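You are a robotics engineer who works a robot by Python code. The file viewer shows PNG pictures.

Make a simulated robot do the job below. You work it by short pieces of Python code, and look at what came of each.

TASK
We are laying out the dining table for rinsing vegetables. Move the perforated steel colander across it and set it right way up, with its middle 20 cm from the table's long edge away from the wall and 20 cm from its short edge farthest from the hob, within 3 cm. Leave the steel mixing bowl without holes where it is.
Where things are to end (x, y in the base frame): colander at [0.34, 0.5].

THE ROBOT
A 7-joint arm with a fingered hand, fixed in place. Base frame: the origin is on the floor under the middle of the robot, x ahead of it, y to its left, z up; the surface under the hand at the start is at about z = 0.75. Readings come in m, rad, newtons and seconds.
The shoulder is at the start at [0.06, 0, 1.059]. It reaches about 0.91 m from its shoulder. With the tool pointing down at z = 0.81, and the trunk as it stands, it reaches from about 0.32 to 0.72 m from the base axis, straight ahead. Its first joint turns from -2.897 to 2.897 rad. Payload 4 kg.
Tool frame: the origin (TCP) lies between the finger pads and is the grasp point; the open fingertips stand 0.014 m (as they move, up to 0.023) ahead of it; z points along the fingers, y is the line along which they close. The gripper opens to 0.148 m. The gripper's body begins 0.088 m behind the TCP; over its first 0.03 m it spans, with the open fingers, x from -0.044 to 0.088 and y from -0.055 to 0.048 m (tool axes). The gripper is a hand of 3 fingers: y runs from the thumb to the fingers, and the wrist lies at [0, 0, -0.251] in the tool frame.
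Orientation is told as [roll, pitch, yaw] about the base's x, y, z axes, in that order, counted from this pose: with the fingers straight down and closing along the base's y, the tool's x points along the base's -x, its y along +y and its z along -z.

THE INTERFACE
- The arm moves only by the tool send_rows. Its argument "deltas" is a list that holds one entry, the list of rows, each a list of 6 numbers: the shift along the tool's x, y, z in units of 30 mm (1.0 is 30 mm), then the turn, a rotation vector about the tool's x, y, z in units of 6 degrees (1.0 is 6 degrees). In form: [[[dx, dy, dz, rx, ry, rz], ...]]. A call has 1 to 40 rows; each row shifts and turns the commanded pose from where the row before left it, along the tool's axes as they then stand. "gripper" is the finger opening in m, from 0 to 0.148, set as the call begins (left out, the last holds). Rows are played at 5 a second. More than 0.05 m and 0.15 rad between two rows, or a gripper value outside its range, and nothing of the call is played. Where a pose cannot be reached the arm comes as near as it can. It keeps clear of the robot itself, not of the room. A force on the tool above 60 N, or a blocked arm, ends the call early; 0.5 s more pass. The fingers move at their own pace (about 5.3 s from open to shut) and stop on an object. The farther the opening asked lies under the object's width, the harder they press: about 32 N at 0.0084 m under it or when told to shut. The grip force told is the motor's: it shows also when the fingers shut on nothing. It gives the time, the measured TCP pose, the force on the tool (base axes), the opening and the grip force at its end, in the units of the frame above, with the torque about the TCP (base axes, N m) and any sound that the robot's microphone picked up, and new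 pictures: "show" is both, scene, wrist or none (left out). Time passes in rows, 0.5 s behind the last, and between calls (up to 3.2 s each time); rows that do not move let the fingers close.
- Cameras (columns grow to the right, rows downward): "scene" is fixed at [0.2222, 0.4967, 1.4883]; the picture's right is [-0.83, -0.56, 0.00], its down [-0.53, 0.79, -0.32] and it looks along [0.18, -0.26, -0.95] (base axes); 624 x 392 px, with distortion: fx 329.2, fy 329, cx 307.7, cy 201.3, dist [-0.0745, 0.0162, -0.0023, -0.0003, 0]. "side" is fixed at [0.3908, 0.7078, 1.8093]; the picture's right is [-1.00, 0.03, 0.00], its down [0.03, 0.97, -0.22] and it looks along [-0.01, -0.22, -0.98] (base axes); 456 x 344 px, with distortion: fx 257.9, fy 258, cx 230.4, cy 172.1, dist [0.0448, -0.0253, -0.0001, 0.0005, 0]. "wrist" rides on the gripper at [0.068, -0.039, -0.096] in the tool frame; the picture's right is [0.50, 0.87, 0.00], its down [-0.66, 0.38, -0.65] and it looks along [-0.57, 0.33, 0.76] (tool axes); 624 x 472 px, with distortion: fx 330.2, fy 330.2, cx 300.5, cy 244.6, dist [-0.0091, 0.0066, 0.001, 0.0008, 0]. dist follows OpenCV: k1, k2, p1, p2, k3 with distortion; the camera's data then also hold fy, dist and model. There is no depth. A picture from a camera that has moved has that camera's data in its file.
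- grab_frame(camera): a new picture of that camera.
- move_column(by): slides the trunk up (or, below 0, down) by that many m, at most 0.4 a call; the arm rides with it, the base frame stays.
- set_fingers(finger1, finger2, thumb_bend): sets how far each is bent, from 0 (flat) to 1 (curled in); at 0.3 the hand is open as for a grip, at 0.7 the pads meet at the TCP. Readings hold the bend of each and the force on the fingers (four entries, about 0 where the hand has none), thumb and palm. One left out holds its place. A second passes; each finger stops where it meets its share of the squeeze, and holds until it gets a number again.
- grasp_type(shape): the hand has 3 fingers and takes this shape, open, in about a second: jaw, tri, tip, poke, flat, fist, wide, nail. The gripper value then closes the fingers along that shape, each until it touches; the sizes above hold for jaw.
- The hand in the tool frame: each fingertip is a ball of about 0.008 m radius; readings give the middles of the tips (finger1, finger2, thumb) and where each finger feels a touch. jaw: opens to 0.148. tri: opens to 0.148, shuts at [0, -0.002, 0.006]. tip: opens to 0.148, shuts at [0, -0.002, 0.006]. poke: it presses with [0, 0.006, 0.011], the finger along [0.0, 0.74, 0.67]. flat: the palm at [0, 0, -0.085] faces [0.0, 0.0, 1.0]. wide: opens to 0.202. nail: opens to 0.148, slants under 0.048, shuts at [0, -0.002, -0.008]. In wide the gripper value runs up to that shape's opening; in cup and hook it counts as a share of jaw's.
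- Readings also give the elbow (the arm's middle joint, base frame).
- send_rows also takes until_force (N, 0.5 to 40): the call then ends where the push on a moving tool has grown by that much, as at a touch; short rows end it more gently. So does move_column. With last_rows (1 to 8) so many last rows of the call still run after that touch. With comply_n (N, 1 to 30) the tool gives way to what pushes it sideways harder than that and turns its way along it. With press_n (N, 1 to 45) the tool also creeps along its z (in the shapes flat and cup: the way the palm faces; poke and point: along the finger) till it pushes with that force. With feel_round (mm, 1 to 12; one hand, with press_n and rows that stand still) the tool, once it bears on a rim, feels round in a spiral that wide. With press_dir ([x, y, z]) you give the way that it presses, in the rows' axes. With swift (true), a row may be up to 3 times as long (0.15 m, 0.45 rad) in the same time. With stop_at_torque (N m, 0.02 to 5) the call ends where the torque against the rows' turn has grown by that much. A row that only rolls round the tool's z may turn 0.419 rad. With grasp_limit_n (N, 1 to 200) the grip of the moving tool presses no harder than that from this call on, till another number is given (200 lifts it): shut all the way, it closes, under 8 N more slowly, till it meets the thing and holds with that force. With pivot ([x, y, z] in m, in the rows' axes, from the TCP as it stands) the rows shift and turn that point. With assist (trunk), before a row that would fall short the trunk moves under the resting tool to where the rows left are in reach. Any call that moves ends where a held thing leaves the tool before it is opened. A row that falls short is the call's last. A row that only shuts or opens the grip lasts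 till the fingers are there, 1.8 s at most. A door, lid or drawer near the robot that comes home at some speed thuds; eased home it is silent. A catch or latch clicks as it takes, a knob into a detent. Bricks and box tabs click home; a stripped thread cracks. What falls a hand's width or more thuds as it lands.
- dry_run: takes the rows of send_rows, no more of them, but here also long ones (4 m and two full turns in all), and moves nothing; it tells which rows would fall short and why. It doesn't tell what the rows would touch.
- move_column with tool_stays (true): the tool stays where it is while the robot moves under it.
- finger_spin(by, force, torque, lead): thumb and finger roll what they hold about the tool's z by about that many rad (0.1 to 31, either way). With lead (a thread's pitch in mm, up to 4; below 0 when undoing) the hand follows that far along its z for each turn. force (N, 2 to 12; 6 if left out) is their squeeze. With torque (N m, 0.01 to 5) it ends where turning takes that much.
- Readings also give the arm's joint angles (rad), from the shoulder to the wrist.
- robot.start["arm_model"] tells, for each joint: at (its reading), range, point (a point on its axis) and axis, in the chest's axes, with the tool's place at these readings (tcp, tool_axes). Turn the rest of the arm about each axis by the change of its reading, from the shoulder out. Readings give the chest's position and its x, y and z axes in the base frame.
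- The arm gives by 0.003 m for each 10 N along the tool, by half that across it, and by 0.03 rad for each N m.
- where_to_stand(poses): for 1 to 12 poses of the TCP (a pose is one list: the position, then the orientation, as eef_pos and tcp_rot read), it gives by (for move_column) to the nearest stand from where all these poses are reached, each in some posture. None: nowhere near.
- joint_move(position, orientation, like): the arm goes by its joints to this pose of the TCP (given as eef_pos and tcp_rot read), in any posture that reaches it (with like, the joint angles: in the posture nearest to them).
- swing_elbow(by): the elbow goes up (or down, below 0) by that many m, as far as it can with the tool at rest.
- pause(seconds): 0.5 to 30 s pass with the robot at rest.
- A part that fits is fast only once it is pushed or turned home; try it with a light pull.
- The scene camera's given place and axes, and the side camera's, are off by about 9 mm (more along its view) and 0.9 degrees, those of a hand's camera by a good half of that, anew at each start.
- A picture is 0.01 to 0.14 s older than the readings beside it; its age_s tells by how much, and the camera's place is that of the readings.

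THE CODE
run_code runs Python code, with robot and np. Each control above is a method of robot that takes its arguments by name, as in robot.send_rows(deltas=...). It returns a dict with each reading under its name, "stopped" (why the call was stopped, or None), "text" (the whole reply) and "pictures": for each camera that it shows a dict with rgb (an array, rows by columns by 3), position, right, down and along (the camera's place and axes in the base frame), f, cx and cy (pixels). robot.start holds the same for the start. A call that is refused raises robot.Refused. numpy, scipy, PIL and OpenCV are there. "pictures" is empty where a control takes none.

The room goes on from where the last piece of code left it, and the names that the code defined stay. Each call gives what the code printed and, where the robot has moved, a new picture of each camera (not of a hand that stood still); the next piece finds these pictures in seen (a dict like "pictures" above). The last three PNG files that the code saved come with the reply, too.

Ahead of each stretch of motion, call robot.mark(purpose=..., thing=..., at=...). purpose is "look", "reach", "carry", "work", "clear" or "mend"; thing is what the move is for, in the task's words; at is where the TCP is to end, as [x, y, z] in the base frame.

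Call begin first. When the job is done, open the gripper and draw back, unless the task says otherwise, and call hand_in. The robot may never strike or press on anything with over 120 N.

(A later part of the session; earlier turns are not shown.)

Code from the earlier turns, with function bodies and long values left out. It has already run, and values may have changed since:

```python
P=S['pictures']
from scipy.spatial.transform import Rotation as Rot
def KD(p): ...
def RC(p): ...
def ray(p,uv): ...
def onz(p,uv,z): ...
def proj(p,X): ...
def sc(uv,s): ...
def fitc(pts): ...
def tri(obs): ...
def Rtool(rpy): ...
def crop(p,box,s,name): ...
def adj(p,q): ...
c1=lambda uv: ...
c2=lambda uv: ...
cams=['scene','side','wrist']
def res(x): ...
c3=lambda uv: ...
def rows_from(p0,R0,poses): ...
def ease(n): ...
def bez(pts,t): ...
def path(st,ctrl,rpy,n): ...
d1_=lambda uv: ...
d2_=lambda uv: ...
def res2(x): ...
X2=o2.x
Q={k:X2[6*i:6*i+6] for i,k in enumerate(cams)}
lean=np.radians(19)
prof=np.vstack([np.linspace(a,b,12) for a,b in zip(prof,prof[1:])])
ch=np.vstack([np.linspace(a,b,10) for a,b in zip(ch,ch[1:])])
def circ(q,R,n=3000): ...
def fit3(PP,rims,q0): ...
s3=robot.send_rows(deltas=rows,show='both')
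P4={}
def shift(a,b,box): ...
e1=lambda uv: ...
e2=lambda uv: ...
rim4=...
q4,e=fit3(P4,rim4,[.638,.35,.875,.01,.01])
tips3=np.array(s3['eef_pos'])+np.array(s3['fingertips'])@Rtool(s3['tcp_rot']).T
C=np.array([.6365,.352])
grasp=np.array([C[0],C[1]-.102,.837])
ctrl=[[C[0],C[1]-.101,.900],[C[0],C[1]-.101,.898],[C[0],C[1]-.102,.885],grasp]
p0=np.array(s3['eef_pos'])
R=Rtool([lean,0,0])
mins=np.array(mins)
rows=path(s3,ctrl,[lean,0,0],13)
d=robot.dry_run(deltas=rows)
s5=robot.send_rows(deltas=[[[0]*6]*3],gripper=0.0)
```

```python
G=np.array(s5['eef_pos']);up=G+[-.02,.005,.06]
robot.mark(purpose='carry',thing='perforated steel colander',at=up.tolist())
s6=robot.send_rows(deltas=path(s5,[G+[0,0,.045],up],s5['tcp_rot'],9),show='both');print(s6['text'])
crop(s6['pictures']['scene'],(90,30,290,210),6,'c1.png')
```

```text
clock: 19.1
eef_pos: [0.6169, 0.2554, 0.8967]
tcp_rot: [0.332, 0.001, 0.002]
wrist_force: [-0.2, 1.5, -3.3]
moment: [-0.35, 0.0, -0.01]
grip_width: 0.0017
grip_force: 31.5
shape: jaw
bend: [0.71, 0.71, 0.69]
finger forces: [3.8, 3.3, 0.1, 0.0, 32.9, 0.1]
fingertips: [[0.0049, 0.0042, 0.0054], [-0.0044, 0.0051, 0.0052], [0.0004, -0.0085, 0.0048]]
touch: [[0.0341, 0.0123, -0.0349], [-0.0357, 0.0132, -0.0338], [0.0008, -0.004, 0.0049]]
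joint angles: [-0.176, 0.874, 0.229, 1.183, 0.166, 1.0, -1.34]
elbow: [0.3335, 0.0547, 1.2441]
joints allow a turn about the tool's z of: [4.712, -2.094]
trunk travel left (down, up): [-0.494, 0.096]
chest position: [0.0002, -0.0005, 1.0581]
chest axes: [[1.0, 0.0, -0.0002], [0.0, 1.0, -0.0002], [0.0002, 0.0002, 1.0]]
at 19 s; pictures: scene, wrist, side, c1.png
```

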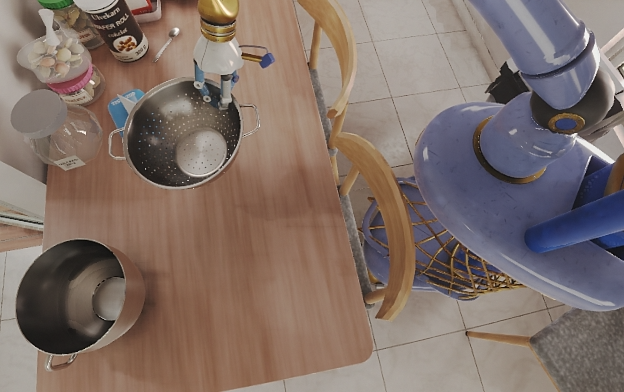

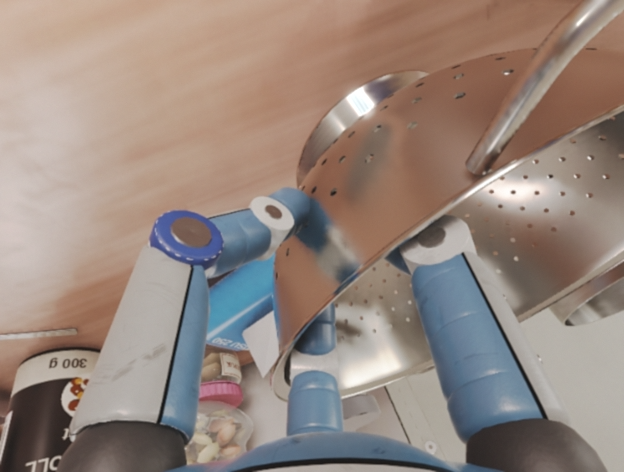

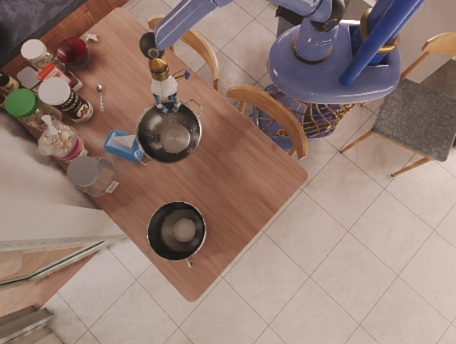

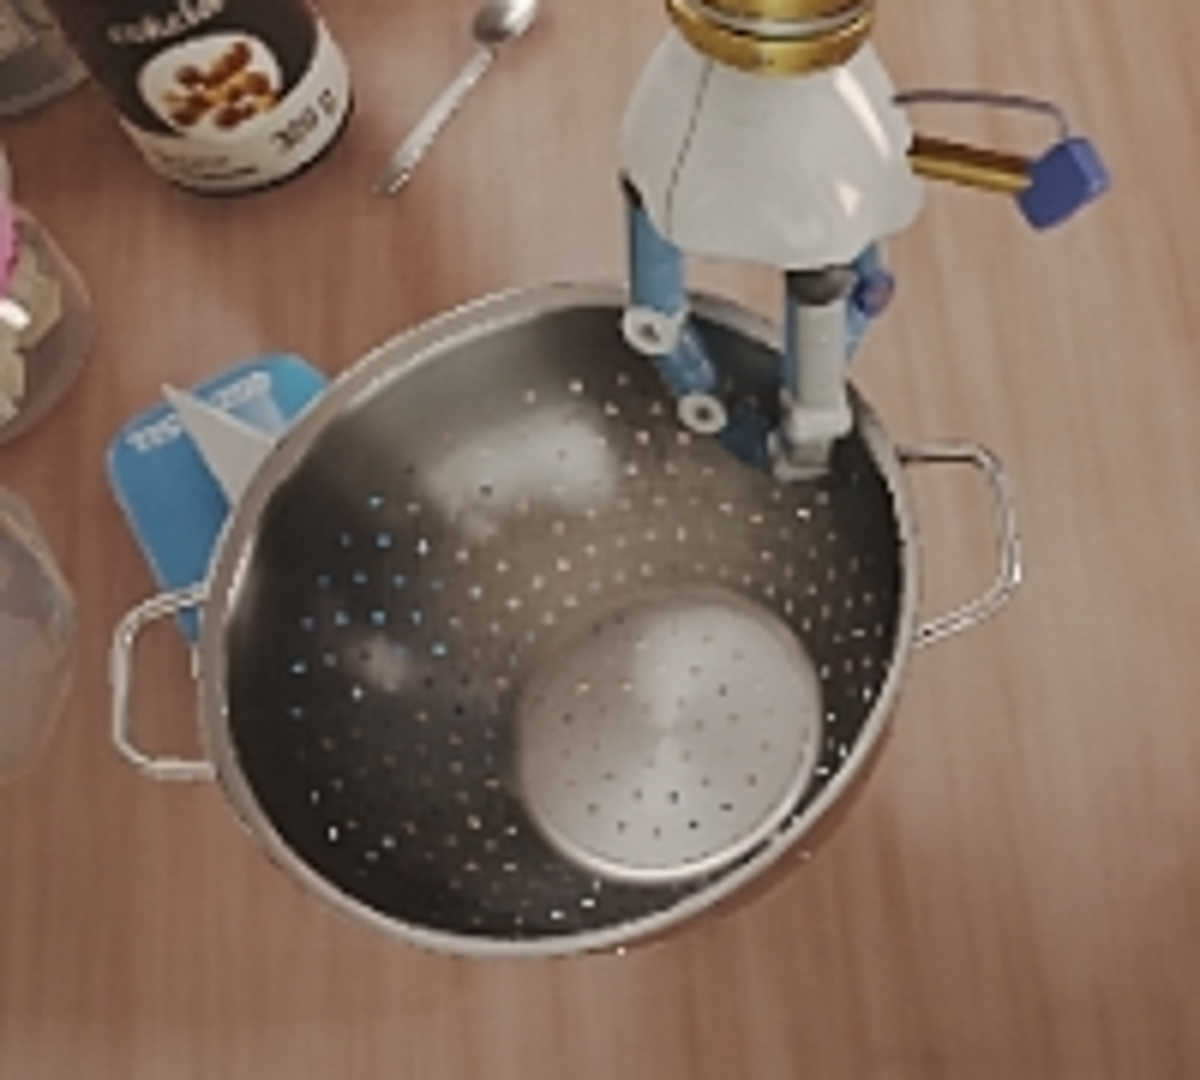

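```python
P6=dict(seen)
rim6={'scene':e1([(570,279),(470,298),(370,352),(280,440),(222,540),(197,660),(212,775),(275,865),(370,925),(490,955),(620,945),(740,890),(840,795),(900,690),(921,580),(905,470),(740,305)]),
'wrist':np.array([(620,97),(560,132),(500,167),(440,208),(380,255),(330,298),(292,337),(272,372),(350,396),(400,381)],float)}
q6,e=fit3(P6,rim6,[.617,.36,.925,-.08,.01]);print(q6,e,np.degrees(q6[3:]))
print('creep',shift(s6['pictures']['wrist'],P6['wrist'],(330,60,600,170)))
M6=Rot.from_rotvec([q6[3],q6[4],0]).as_matrix()
print('bottom px',(proj(adj(P6['scene'],Q['scene']),q6[:3]-M6[:,2]*.106)-[90,30]+.5)*6-.5)
off=M6.T@(q6[:3]-s6['eef_pos']);print('offset levelled',off)
print('mixing bowl',fitc(onz(adj(P6['side'],Q['side']),sc([(441,700),(530,603),(620,690),(530,782),(470,630),(595,752)],3),.92)))
rpy_goal=[s6['tcp_rot'][0]-q6[3],0,0]
goal=np.array([.34-off[0],.5-off[1],G[2]]);hov=goal+[0,0,.018]
rows=path(s6,[[.53,.30,.905],goal+[.02,-.01,.075],hov],rpy_goal,19)
print(goal,rpy_goal,robot.dry_run(deltas=rows)['text'])
```

```text
[ 0.6157  0.3583  0.9277 -0.0937 -0.0206] 0.7487144498946966 [-5.3668 -1.1824]
creep [0.0003 0.0055]
bottom px [[666.2566 728.2137]]
offset levelled [-0.0004  0.0995  0.0405]
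mixing bowl (array([0.58  , 0.7059, 0.0982]), np.float64(0.0010808477900359948))
[0.3404 0.4005 0.8363] [np.float64(0.4256677105752172), 0, 0] every row is in reach
fingertips at the last pose, as now bent (base frame): [[0.336, 0.406, 0.852], [0.346, 0.407, 0.852], [0.341, 0.395, 0.847]]
at 19 s; pictures: scene, wrist, side
```

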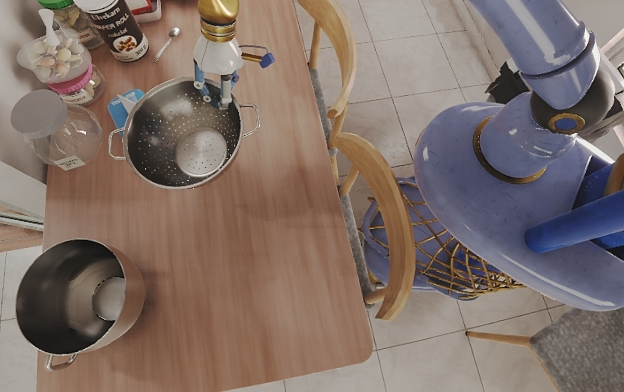

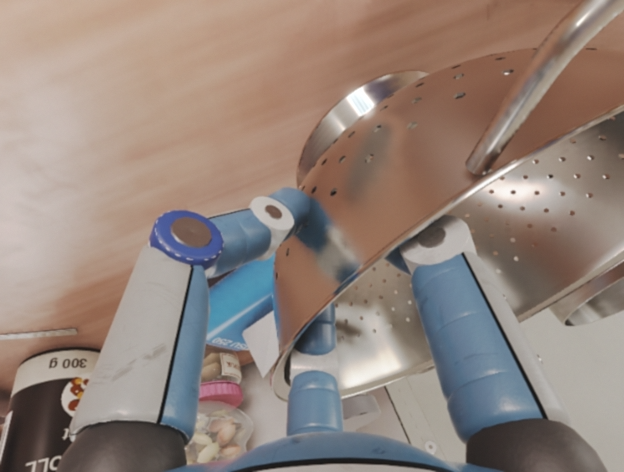

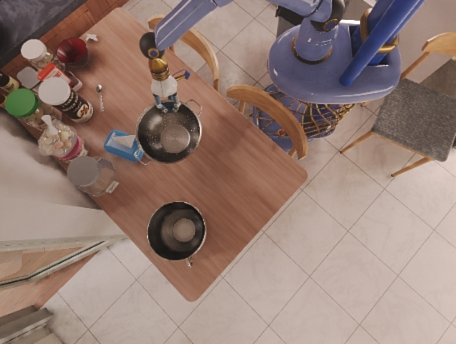

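```python
robot.mark(purpose='carry',thing='perforated steel colander',at=goal.tolist())
s7=robot.send_rows(deltas=rows,show='wrist');print(s7['text'])
sh=shift(P6['wrist'],s7['pictures']['wrist'],(330,60,600,170));print('shift in hand',sh)
if s7['stopped'] is None and np.abs(sh).max()<5:
    tgt=goal+[0,0,-.002]
    s8=robot.send_rows(deltas=path(s7,[tgt],s7['tcp_rot'],7),until_force=3.5);print(s8['text'])
```

```text
clock: 23.2
eef_pos: [0.3415, 0.4019, 0.8535]
tcp_rot: [0.426, 0.004, -0.004]
wrist_force: [0.0, 0.2, -3.0]
moment: [-0.35, 0.02, -0.01]
grip_width: 0.0016
grip_force: 31.8
shape: jaw
bend: [0.71, 0.71, 0.69]
finger forces: [3.9, 3.7, 0.0, 0.0, 32.7, 0.0]
fingertips: [[0.0049, 0.0042, 0.0054], [-0.0046, 0.0037, 0.0047], [-0.0002, -0.0074, 0.0065]]
touch: [[0.033, 0.0117, -0.0349], [-0.034, 0.0132, -0.0347], [0.0003, -0.0035, 0.0057]]
joint angles: [-0.476, 0.559, 0.407, 2.035, 0.302, 0.286, -1.051]
elbow: [0.2387, 0.1092, 1.3269]
joints allow a turn about the tool's z of: [4.887, -3.316]
trunk travel left (down, up): [-0.494, 0.096]
chest position: [0.0002, -0.0003, 1.0581]
chest axes: [[1.0, 0.0, -0.0002], [0.0, 1.0, -0.0004], [0.0002, 0.0004, 1.0]]
Traceback (most recent call last):
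  File "code19", line 3, in <module>
    sh=shift(P6['wrist'],s7['pictures']['wrist'],(330,60,600,170));print('shift in hand',sh)
  File "code13", line 5, in shift
    return cv2.findTransformECC(f(a),f(b),np.eye(2,3,dtype=np.float32),cv2.MOTION_TRANSLATION)[1][:,2]
           ~~~~~~~~~~~~~~~~~~~~^^^^^^^^^^^^^^^^^^^^^^^^^^^^^^^^^^^^^^^^^^^^^^^^^^^^^^^^^^^^^^^
cv2.error: OpenCV(4.12.0) /io/opencv/modules/video/src/ecc.cpp:589: error: (-7:Iterations do not converge) The algorithm stopped before its convergence. The correlation is going to be minimized. Images may be uncorrelated or non-overlapped in function 'findTransformECC'
at 23 s; pictures: scene, wrist, side
```

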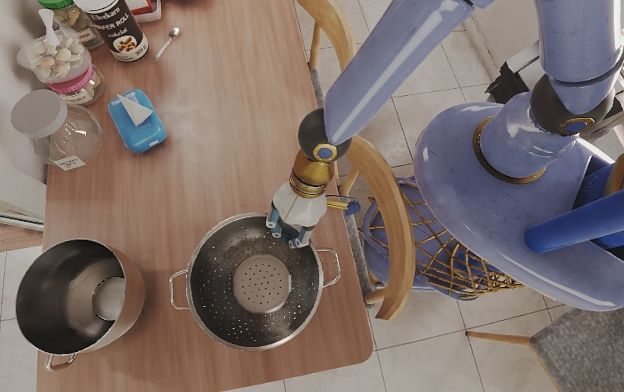

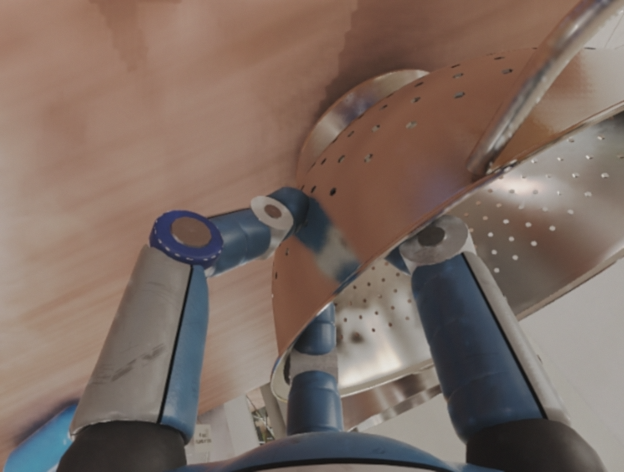

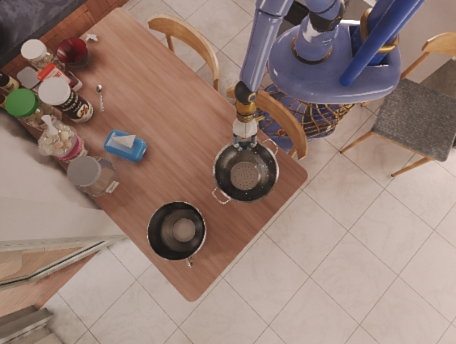

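```python
tgt=goal+[0,0,-.002]
s8=robot.send_rows(deltas=path(s7,[tgt],s7['tcp_rot'],7),until_force=3.5);print(s8['text'])
```

```text
clock: 25.1
eef_pos: [0.3402, 0.3995, 0.8354]
tcp_rot: [0.426, 0.004, -0.004]
wrist_force: [-0.1, 0.3, -3.9]
moment: [-0.33, 0.01, -0.01]
grip_width: 0.0014
grip_force: 32.0
shape: jaw
bend: [0.71, 0.71, 0.69]
finger forces: [4.0, 3.6, 0.0, 0.0, 32.8, 0.0]
fingertips: [[0.0049, 0.0042, 0.0054], [-0.0048, 0.004, 0.004], [-0.0002, -0.0087, 0.0057]]
touch: [[0.0327, 0.0126, -0.034], [-0.034, 0.0134, -0.034], [-0.0003, -0.0038, 0.0063]]
joint angles: [-0.466, 0.602, 0.415, 2.046, 0.3, 0.237, -1.07]
elbow: [0.2475, 0.1107, 1.3186]
joints allow a turn about the tool's z of: [4.887, -3.316]
trunk travel left (down, up): [-0.494, 0.096]
chest position: [0.0002, -0.0004, 1.0581]
chest axes: [[1.0, 0.0, -0.0002], [0.0, 1.0, -0.0003], [0.0002, 0.0003, 1.0]]
at 25 s; pictures: scene, wrist, side
```

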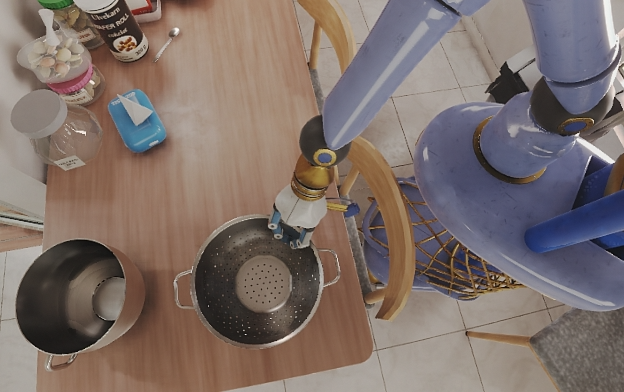

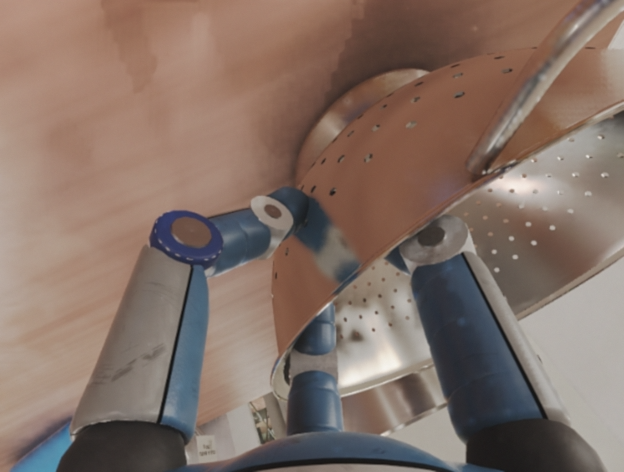

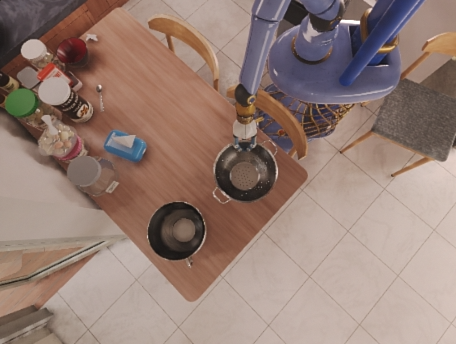

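```python
tgt=np.array(s8['eef_pos'])+[0,0,-.005]
robot.mark(purpose='carry',thing='perforated steel colander',at=tgt.tolist())
s9=robot.send_rows(deltas=path(s8,[tgt],s8['tcp_rot'],5),until_force=3.0);print(s9['text'])
```

```text
clock: 26.4
eef_pos: [0.34, 0.3994, 0.8346]
tcp_rot: [0.429, 0.002, -0.003]
wrist_force: [-0.3, -0.6, -2.5]
moment: [-0.33, 0.02, 0.04]
grip_width: 0.0014
grip_force: 31.7
shape: jaw
bend: [0.71, 0.71, 0.69]
finger forces: [3.5, 3.6, 0.0, 0.0, 32.9, 0.0]
fingertips: [[0.0049, 0.0042, 0.0054], [-0.0048, 0.004, 0.004], [0.0003, -0.0079, 0.0058]]
touch: [[0.0331, 0.0121, -0.035], [-0.0348, 0.0131, -0.034], [0.0, -0.0042, 0.0059]]
joint angles: [-0.463, 0.606, 0.419, 2.046, 0.298, 0.234, -1.07]
elbow: [0.2482, 0.1124, 1.3162]
joints allow a turn about the tool's z of: [4.887, -3.316]
trunk travel left (down, up): [-0.494, 0.096]
chest position: [0.0003, 0.0013, 1.0581]
chest axes: [[1.0, 0.0, -0.0001], [0.0, 1.0, -0.0002], [0.0001, 0.0002, 1.0]]
stopped in row 4: the force on the tool changed by as much as was asked; the commanded pose now lies on the row's line, as far along as the tool got
at 26 s; pictures: scene, wrist, side
```

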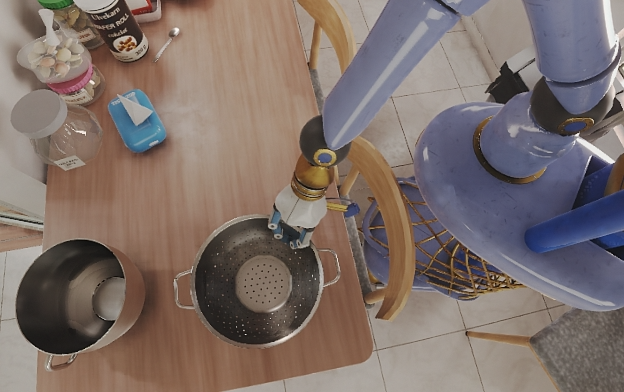

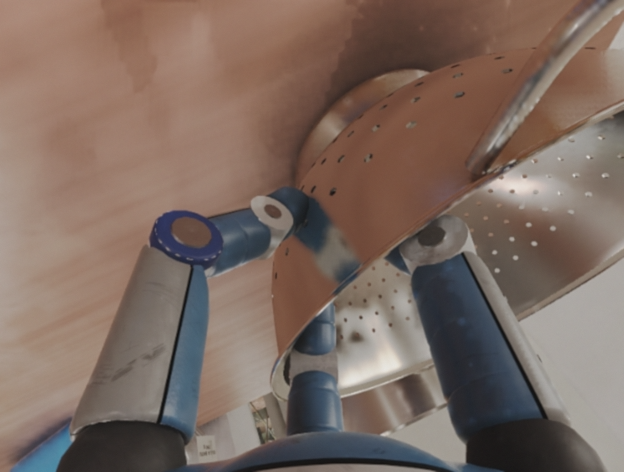

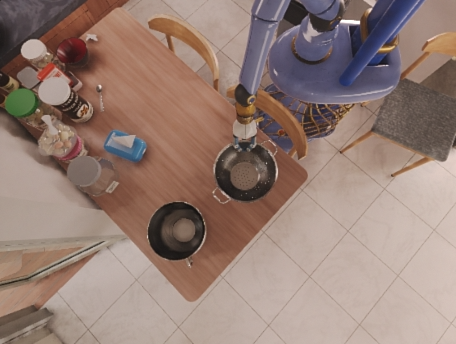

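```python
T=np.array(s9['eef_pos']);out=T+[0,-.045,.15]
robot.mark(purpose='clear',thing='perforated steel colander',at=out.tolist())
s10=robot.send_rows(deltas=[[[0]*6]*2],gripper=0.065);print(s10['text'])
```

```text
clock: 28.4
eef_pos: [0.3398, 0.3998, 0.8345]
tcp_rot: [0.429, 0.002, -0.003]
wrist_force: [-0.1, 0.0, -0.5]
mean force: [0.0, 0.3, 0.23]
moment: [0.01, -0.02, -0.01]
grip_width: 0.0649
grip_force: 0.1
shape: jaw
bend: [0.53, 0.52, 0.52]
finger forces: [0.0, 0.0, 0.0, 0.0, 0.1, 0.1]
fingertips: [[0.0349, 0.0197, 0.0061], [-0.035, 0.0219, 0.007], [0.0004, -0.0415, 0.0068]]
joint angles: [-0.466, 0.606, 0.417, 2.046, 0.298, 0.236, -1.068]
elbow: [0.2474, 0.1133, 1.3175]
joints allow a turn about the tool's z of: [4.887, -3.316]
trunk travel left (down, up): [-0.494, 0.096]
chest position: [0.0003, 0.0012, 1.0582]
chest axes: [[1.0, 0.0, -0.0001], [0.0, 1.0, -0.0002], [0.0001, 0.0002, 1.0]]
at 28 s; pictures: scene, wrist, side
```

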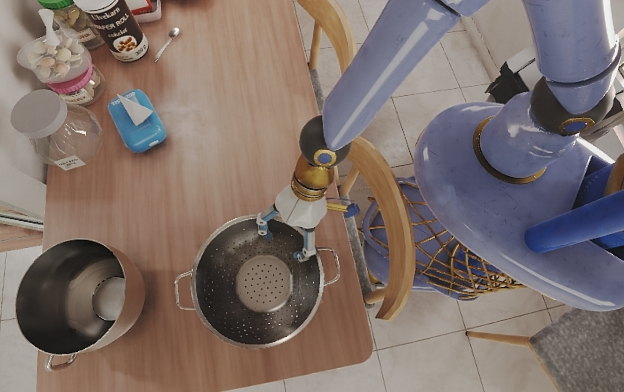

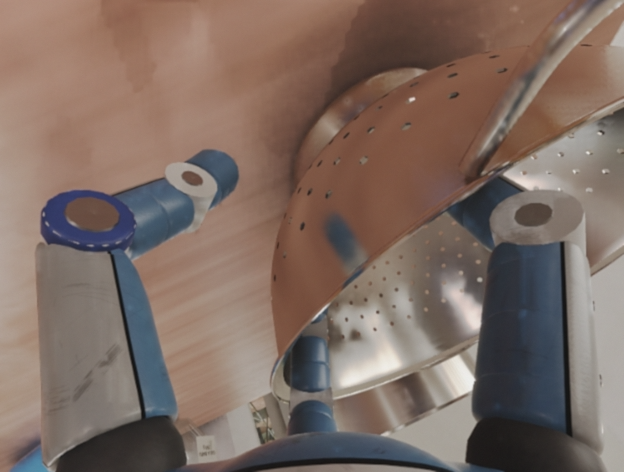

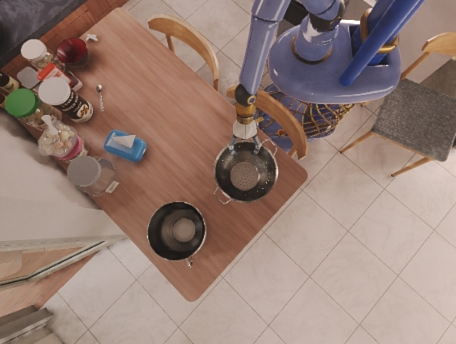

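```python
T=np.array(s10['eef_pos']);out=T+[.02,-.05,.15];ctrl=[T+[0,-.002,.06],T+[0,-.008,.11],out]
C=np.array([.34,.5]);R=Rtool(s10['tcp_rot'])
chA=np.array([(.038,-.088),(.059,-.044),(.05,-.013),(.041,.006)]);chB=np.array([(.038,-.088),(.064,-.046),(.077,-.014),(.082,.006)])
mins=[];n=14
for i,t in enumerate(np.r_[0,ease(n)]):
    w=min(1,(i*.2+.25)*.028/.083);c_=chA*(1-w)+chB*w;c_=np.vstack([np.linspace(a,b,10) for a,b in zip(c_,c_[1:])])
    q=bez([T,*ctrl],t);o_=[]
    for dv in[(.866,.5),(-.866,.5),(0,-1)]:
        W=q+np.c_[c_[:,0]*dv[0],c_[:,0]*dv[1],c_[:,1]]@R.T
        rz=np.c_[np.linalg.norm(W[:,:2]-C,axis=1),W[:,2]]
        o_.append(np.linalg.norm(rz[:,None]-prof[None],axis=2).min()-.009)
    mins.append(o_)
mins=np.array(mins);print(mins.T.round(3))
rows=path(s10,ctrl,s10['tcp_rot'],n);d=robot.dry_run(deltas=rows);print(d['text'])
if mins.min()>0 and 'every row' in d['text']:
    robot.mark(purpose='clear',thing='perforated steel colander',at=out.tolist())
    s11=robot.send_rows(deltas=rows,gripper=0.148,show='scene');print(s11['text'])
```

```text
[[0.003 0.004 0.006 0.01  0.014 0.02  0.031 0.046 0.061 0.075 0.087 0.097
  0.106 0.111 0.113]
 [0.002 0.003 0.006 0.009 0.013 0.019 0.03  0.045 0.059 0.073 0.086 0.097
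  0.107 0.113 0.115]
 [0.031 0.033 0.033 0.034 0.035 0.032 0.032 0.039 0.052 0.066 0.08  0.094
  0.106 0.114 0.117]]
every row is in reach
fingertips at the last pose, as now bent (base frame): [[0.324, 0.37, 0.988], [0.394, 0.371, 0.988], [0.359, 0.315, 0.962]]
clock: 31.5
eef_pos: [0.3596, 0.3482, 0.9844]
tcp_rot: [0.429, 0.002, -0.003]
wrist_force: [0.2, 0.8, -0.2]
moment: [-0.03, 0.01, 0.02]
grip_width: 0.1475
grip_force: 0.1
shape: jaw
bend: [0.3, 0.3, 0.3]
finger forces: [0.0, 0.0, 0.0, 0.0, 0.0, 0.1]
fingertips: [[0.0712, 0.0408, 0.0059], [-0.0709, 0.0404, 0.0059], [0.0001, -0.0818, 0.0062]]
joint angles: [-0.286, 0.234, 0.449, 2.009, 0.361, 0.668, -1.112]
elbow: [0.1587, 0.0455, 1.3763]
joints allow a turn about the tool's z of: [4.363, -3.142]
trunk travel left (down, up): [-0.494, 0.096]
chest position: [0.0002, 0.0011, 1.0582]
chest axes: [[1.0, 0.0, 0.0], [0.0, 1.0, -0.0001], [0.0, 0.0001, 1.0]]
at 32 s; pictures: scene, wrist, side
```

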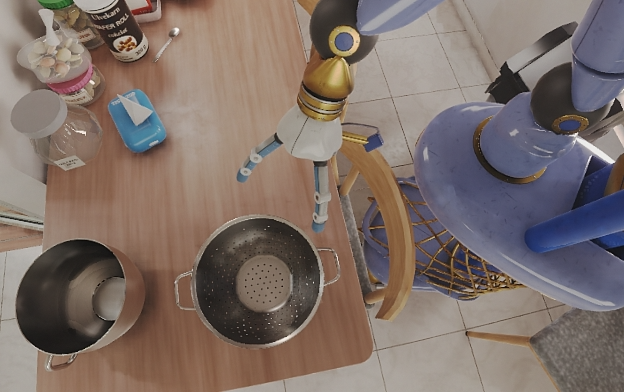

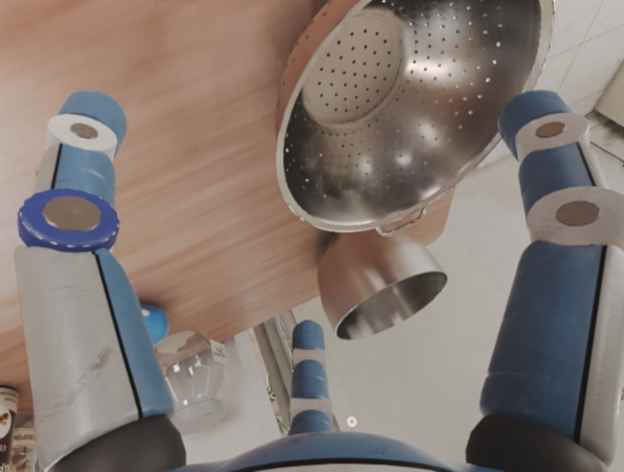

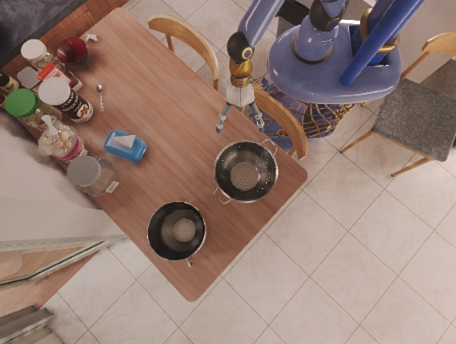

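```python
F=dict(seen)
rimF={'scene':[(258,214),(191,282),(255,348),(324,280),(211,233),(305,233),(303,329),(209,329)],'side':[(246,141),(214,172),(246,203),(278,172)],'wrist':[(277,160),(283,195),(305,222),(345,232),(400,221),(450,190),(553,20),(290,100),(320,45)]}
th,d1,d2=X2[29:32];n1=np.array([np.cos(th),np.sin(th)]);n2=np.array([-np.sin(th),np.cos(th)])
for k,v in rimF.items():
    c,e=fitc(onz(adj(F[k],Q[k]),v,X2[20]));print(k,c,'from long edge',round(c[:2]@n1-d1,3),'from short edge',round(d2-c[:2]@n2,3))
for nme,b in{'mixing bowl':(10,235,150,372),'tissue':(105,85,170,158),'jars':(5,0,150,170),'spoon':(150,22,185,65)}.items(): print(nme,shift(P['scene'],F['scene'],b))
print('colander at rest',shift(s11['pictures']['scene'],F['scene'],(190,235,330,350)))
```

```text
scene [0.3387 0.4975 0.1199] from long edge 0.198 from short edge 0.194
side [0.3392 0.5018 0.1172] from long edge 0.201 from short edge 0.191
wrist [0.3409 0.5016 0.1192] from long edge 0.202 from short edge 0.192
mixing bowl [-0.002   0.0123]
tissue [ 0.0296 -0.0708]
jars [ 0.0346 -0.0121]
spoon [ 0.0231 -0.0194]
colander at rest [0.0014 0.0002]
at 32 s; pictures: none, as the robot has not moved
```

Request:
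hand_in()

```text
Handed in.
```

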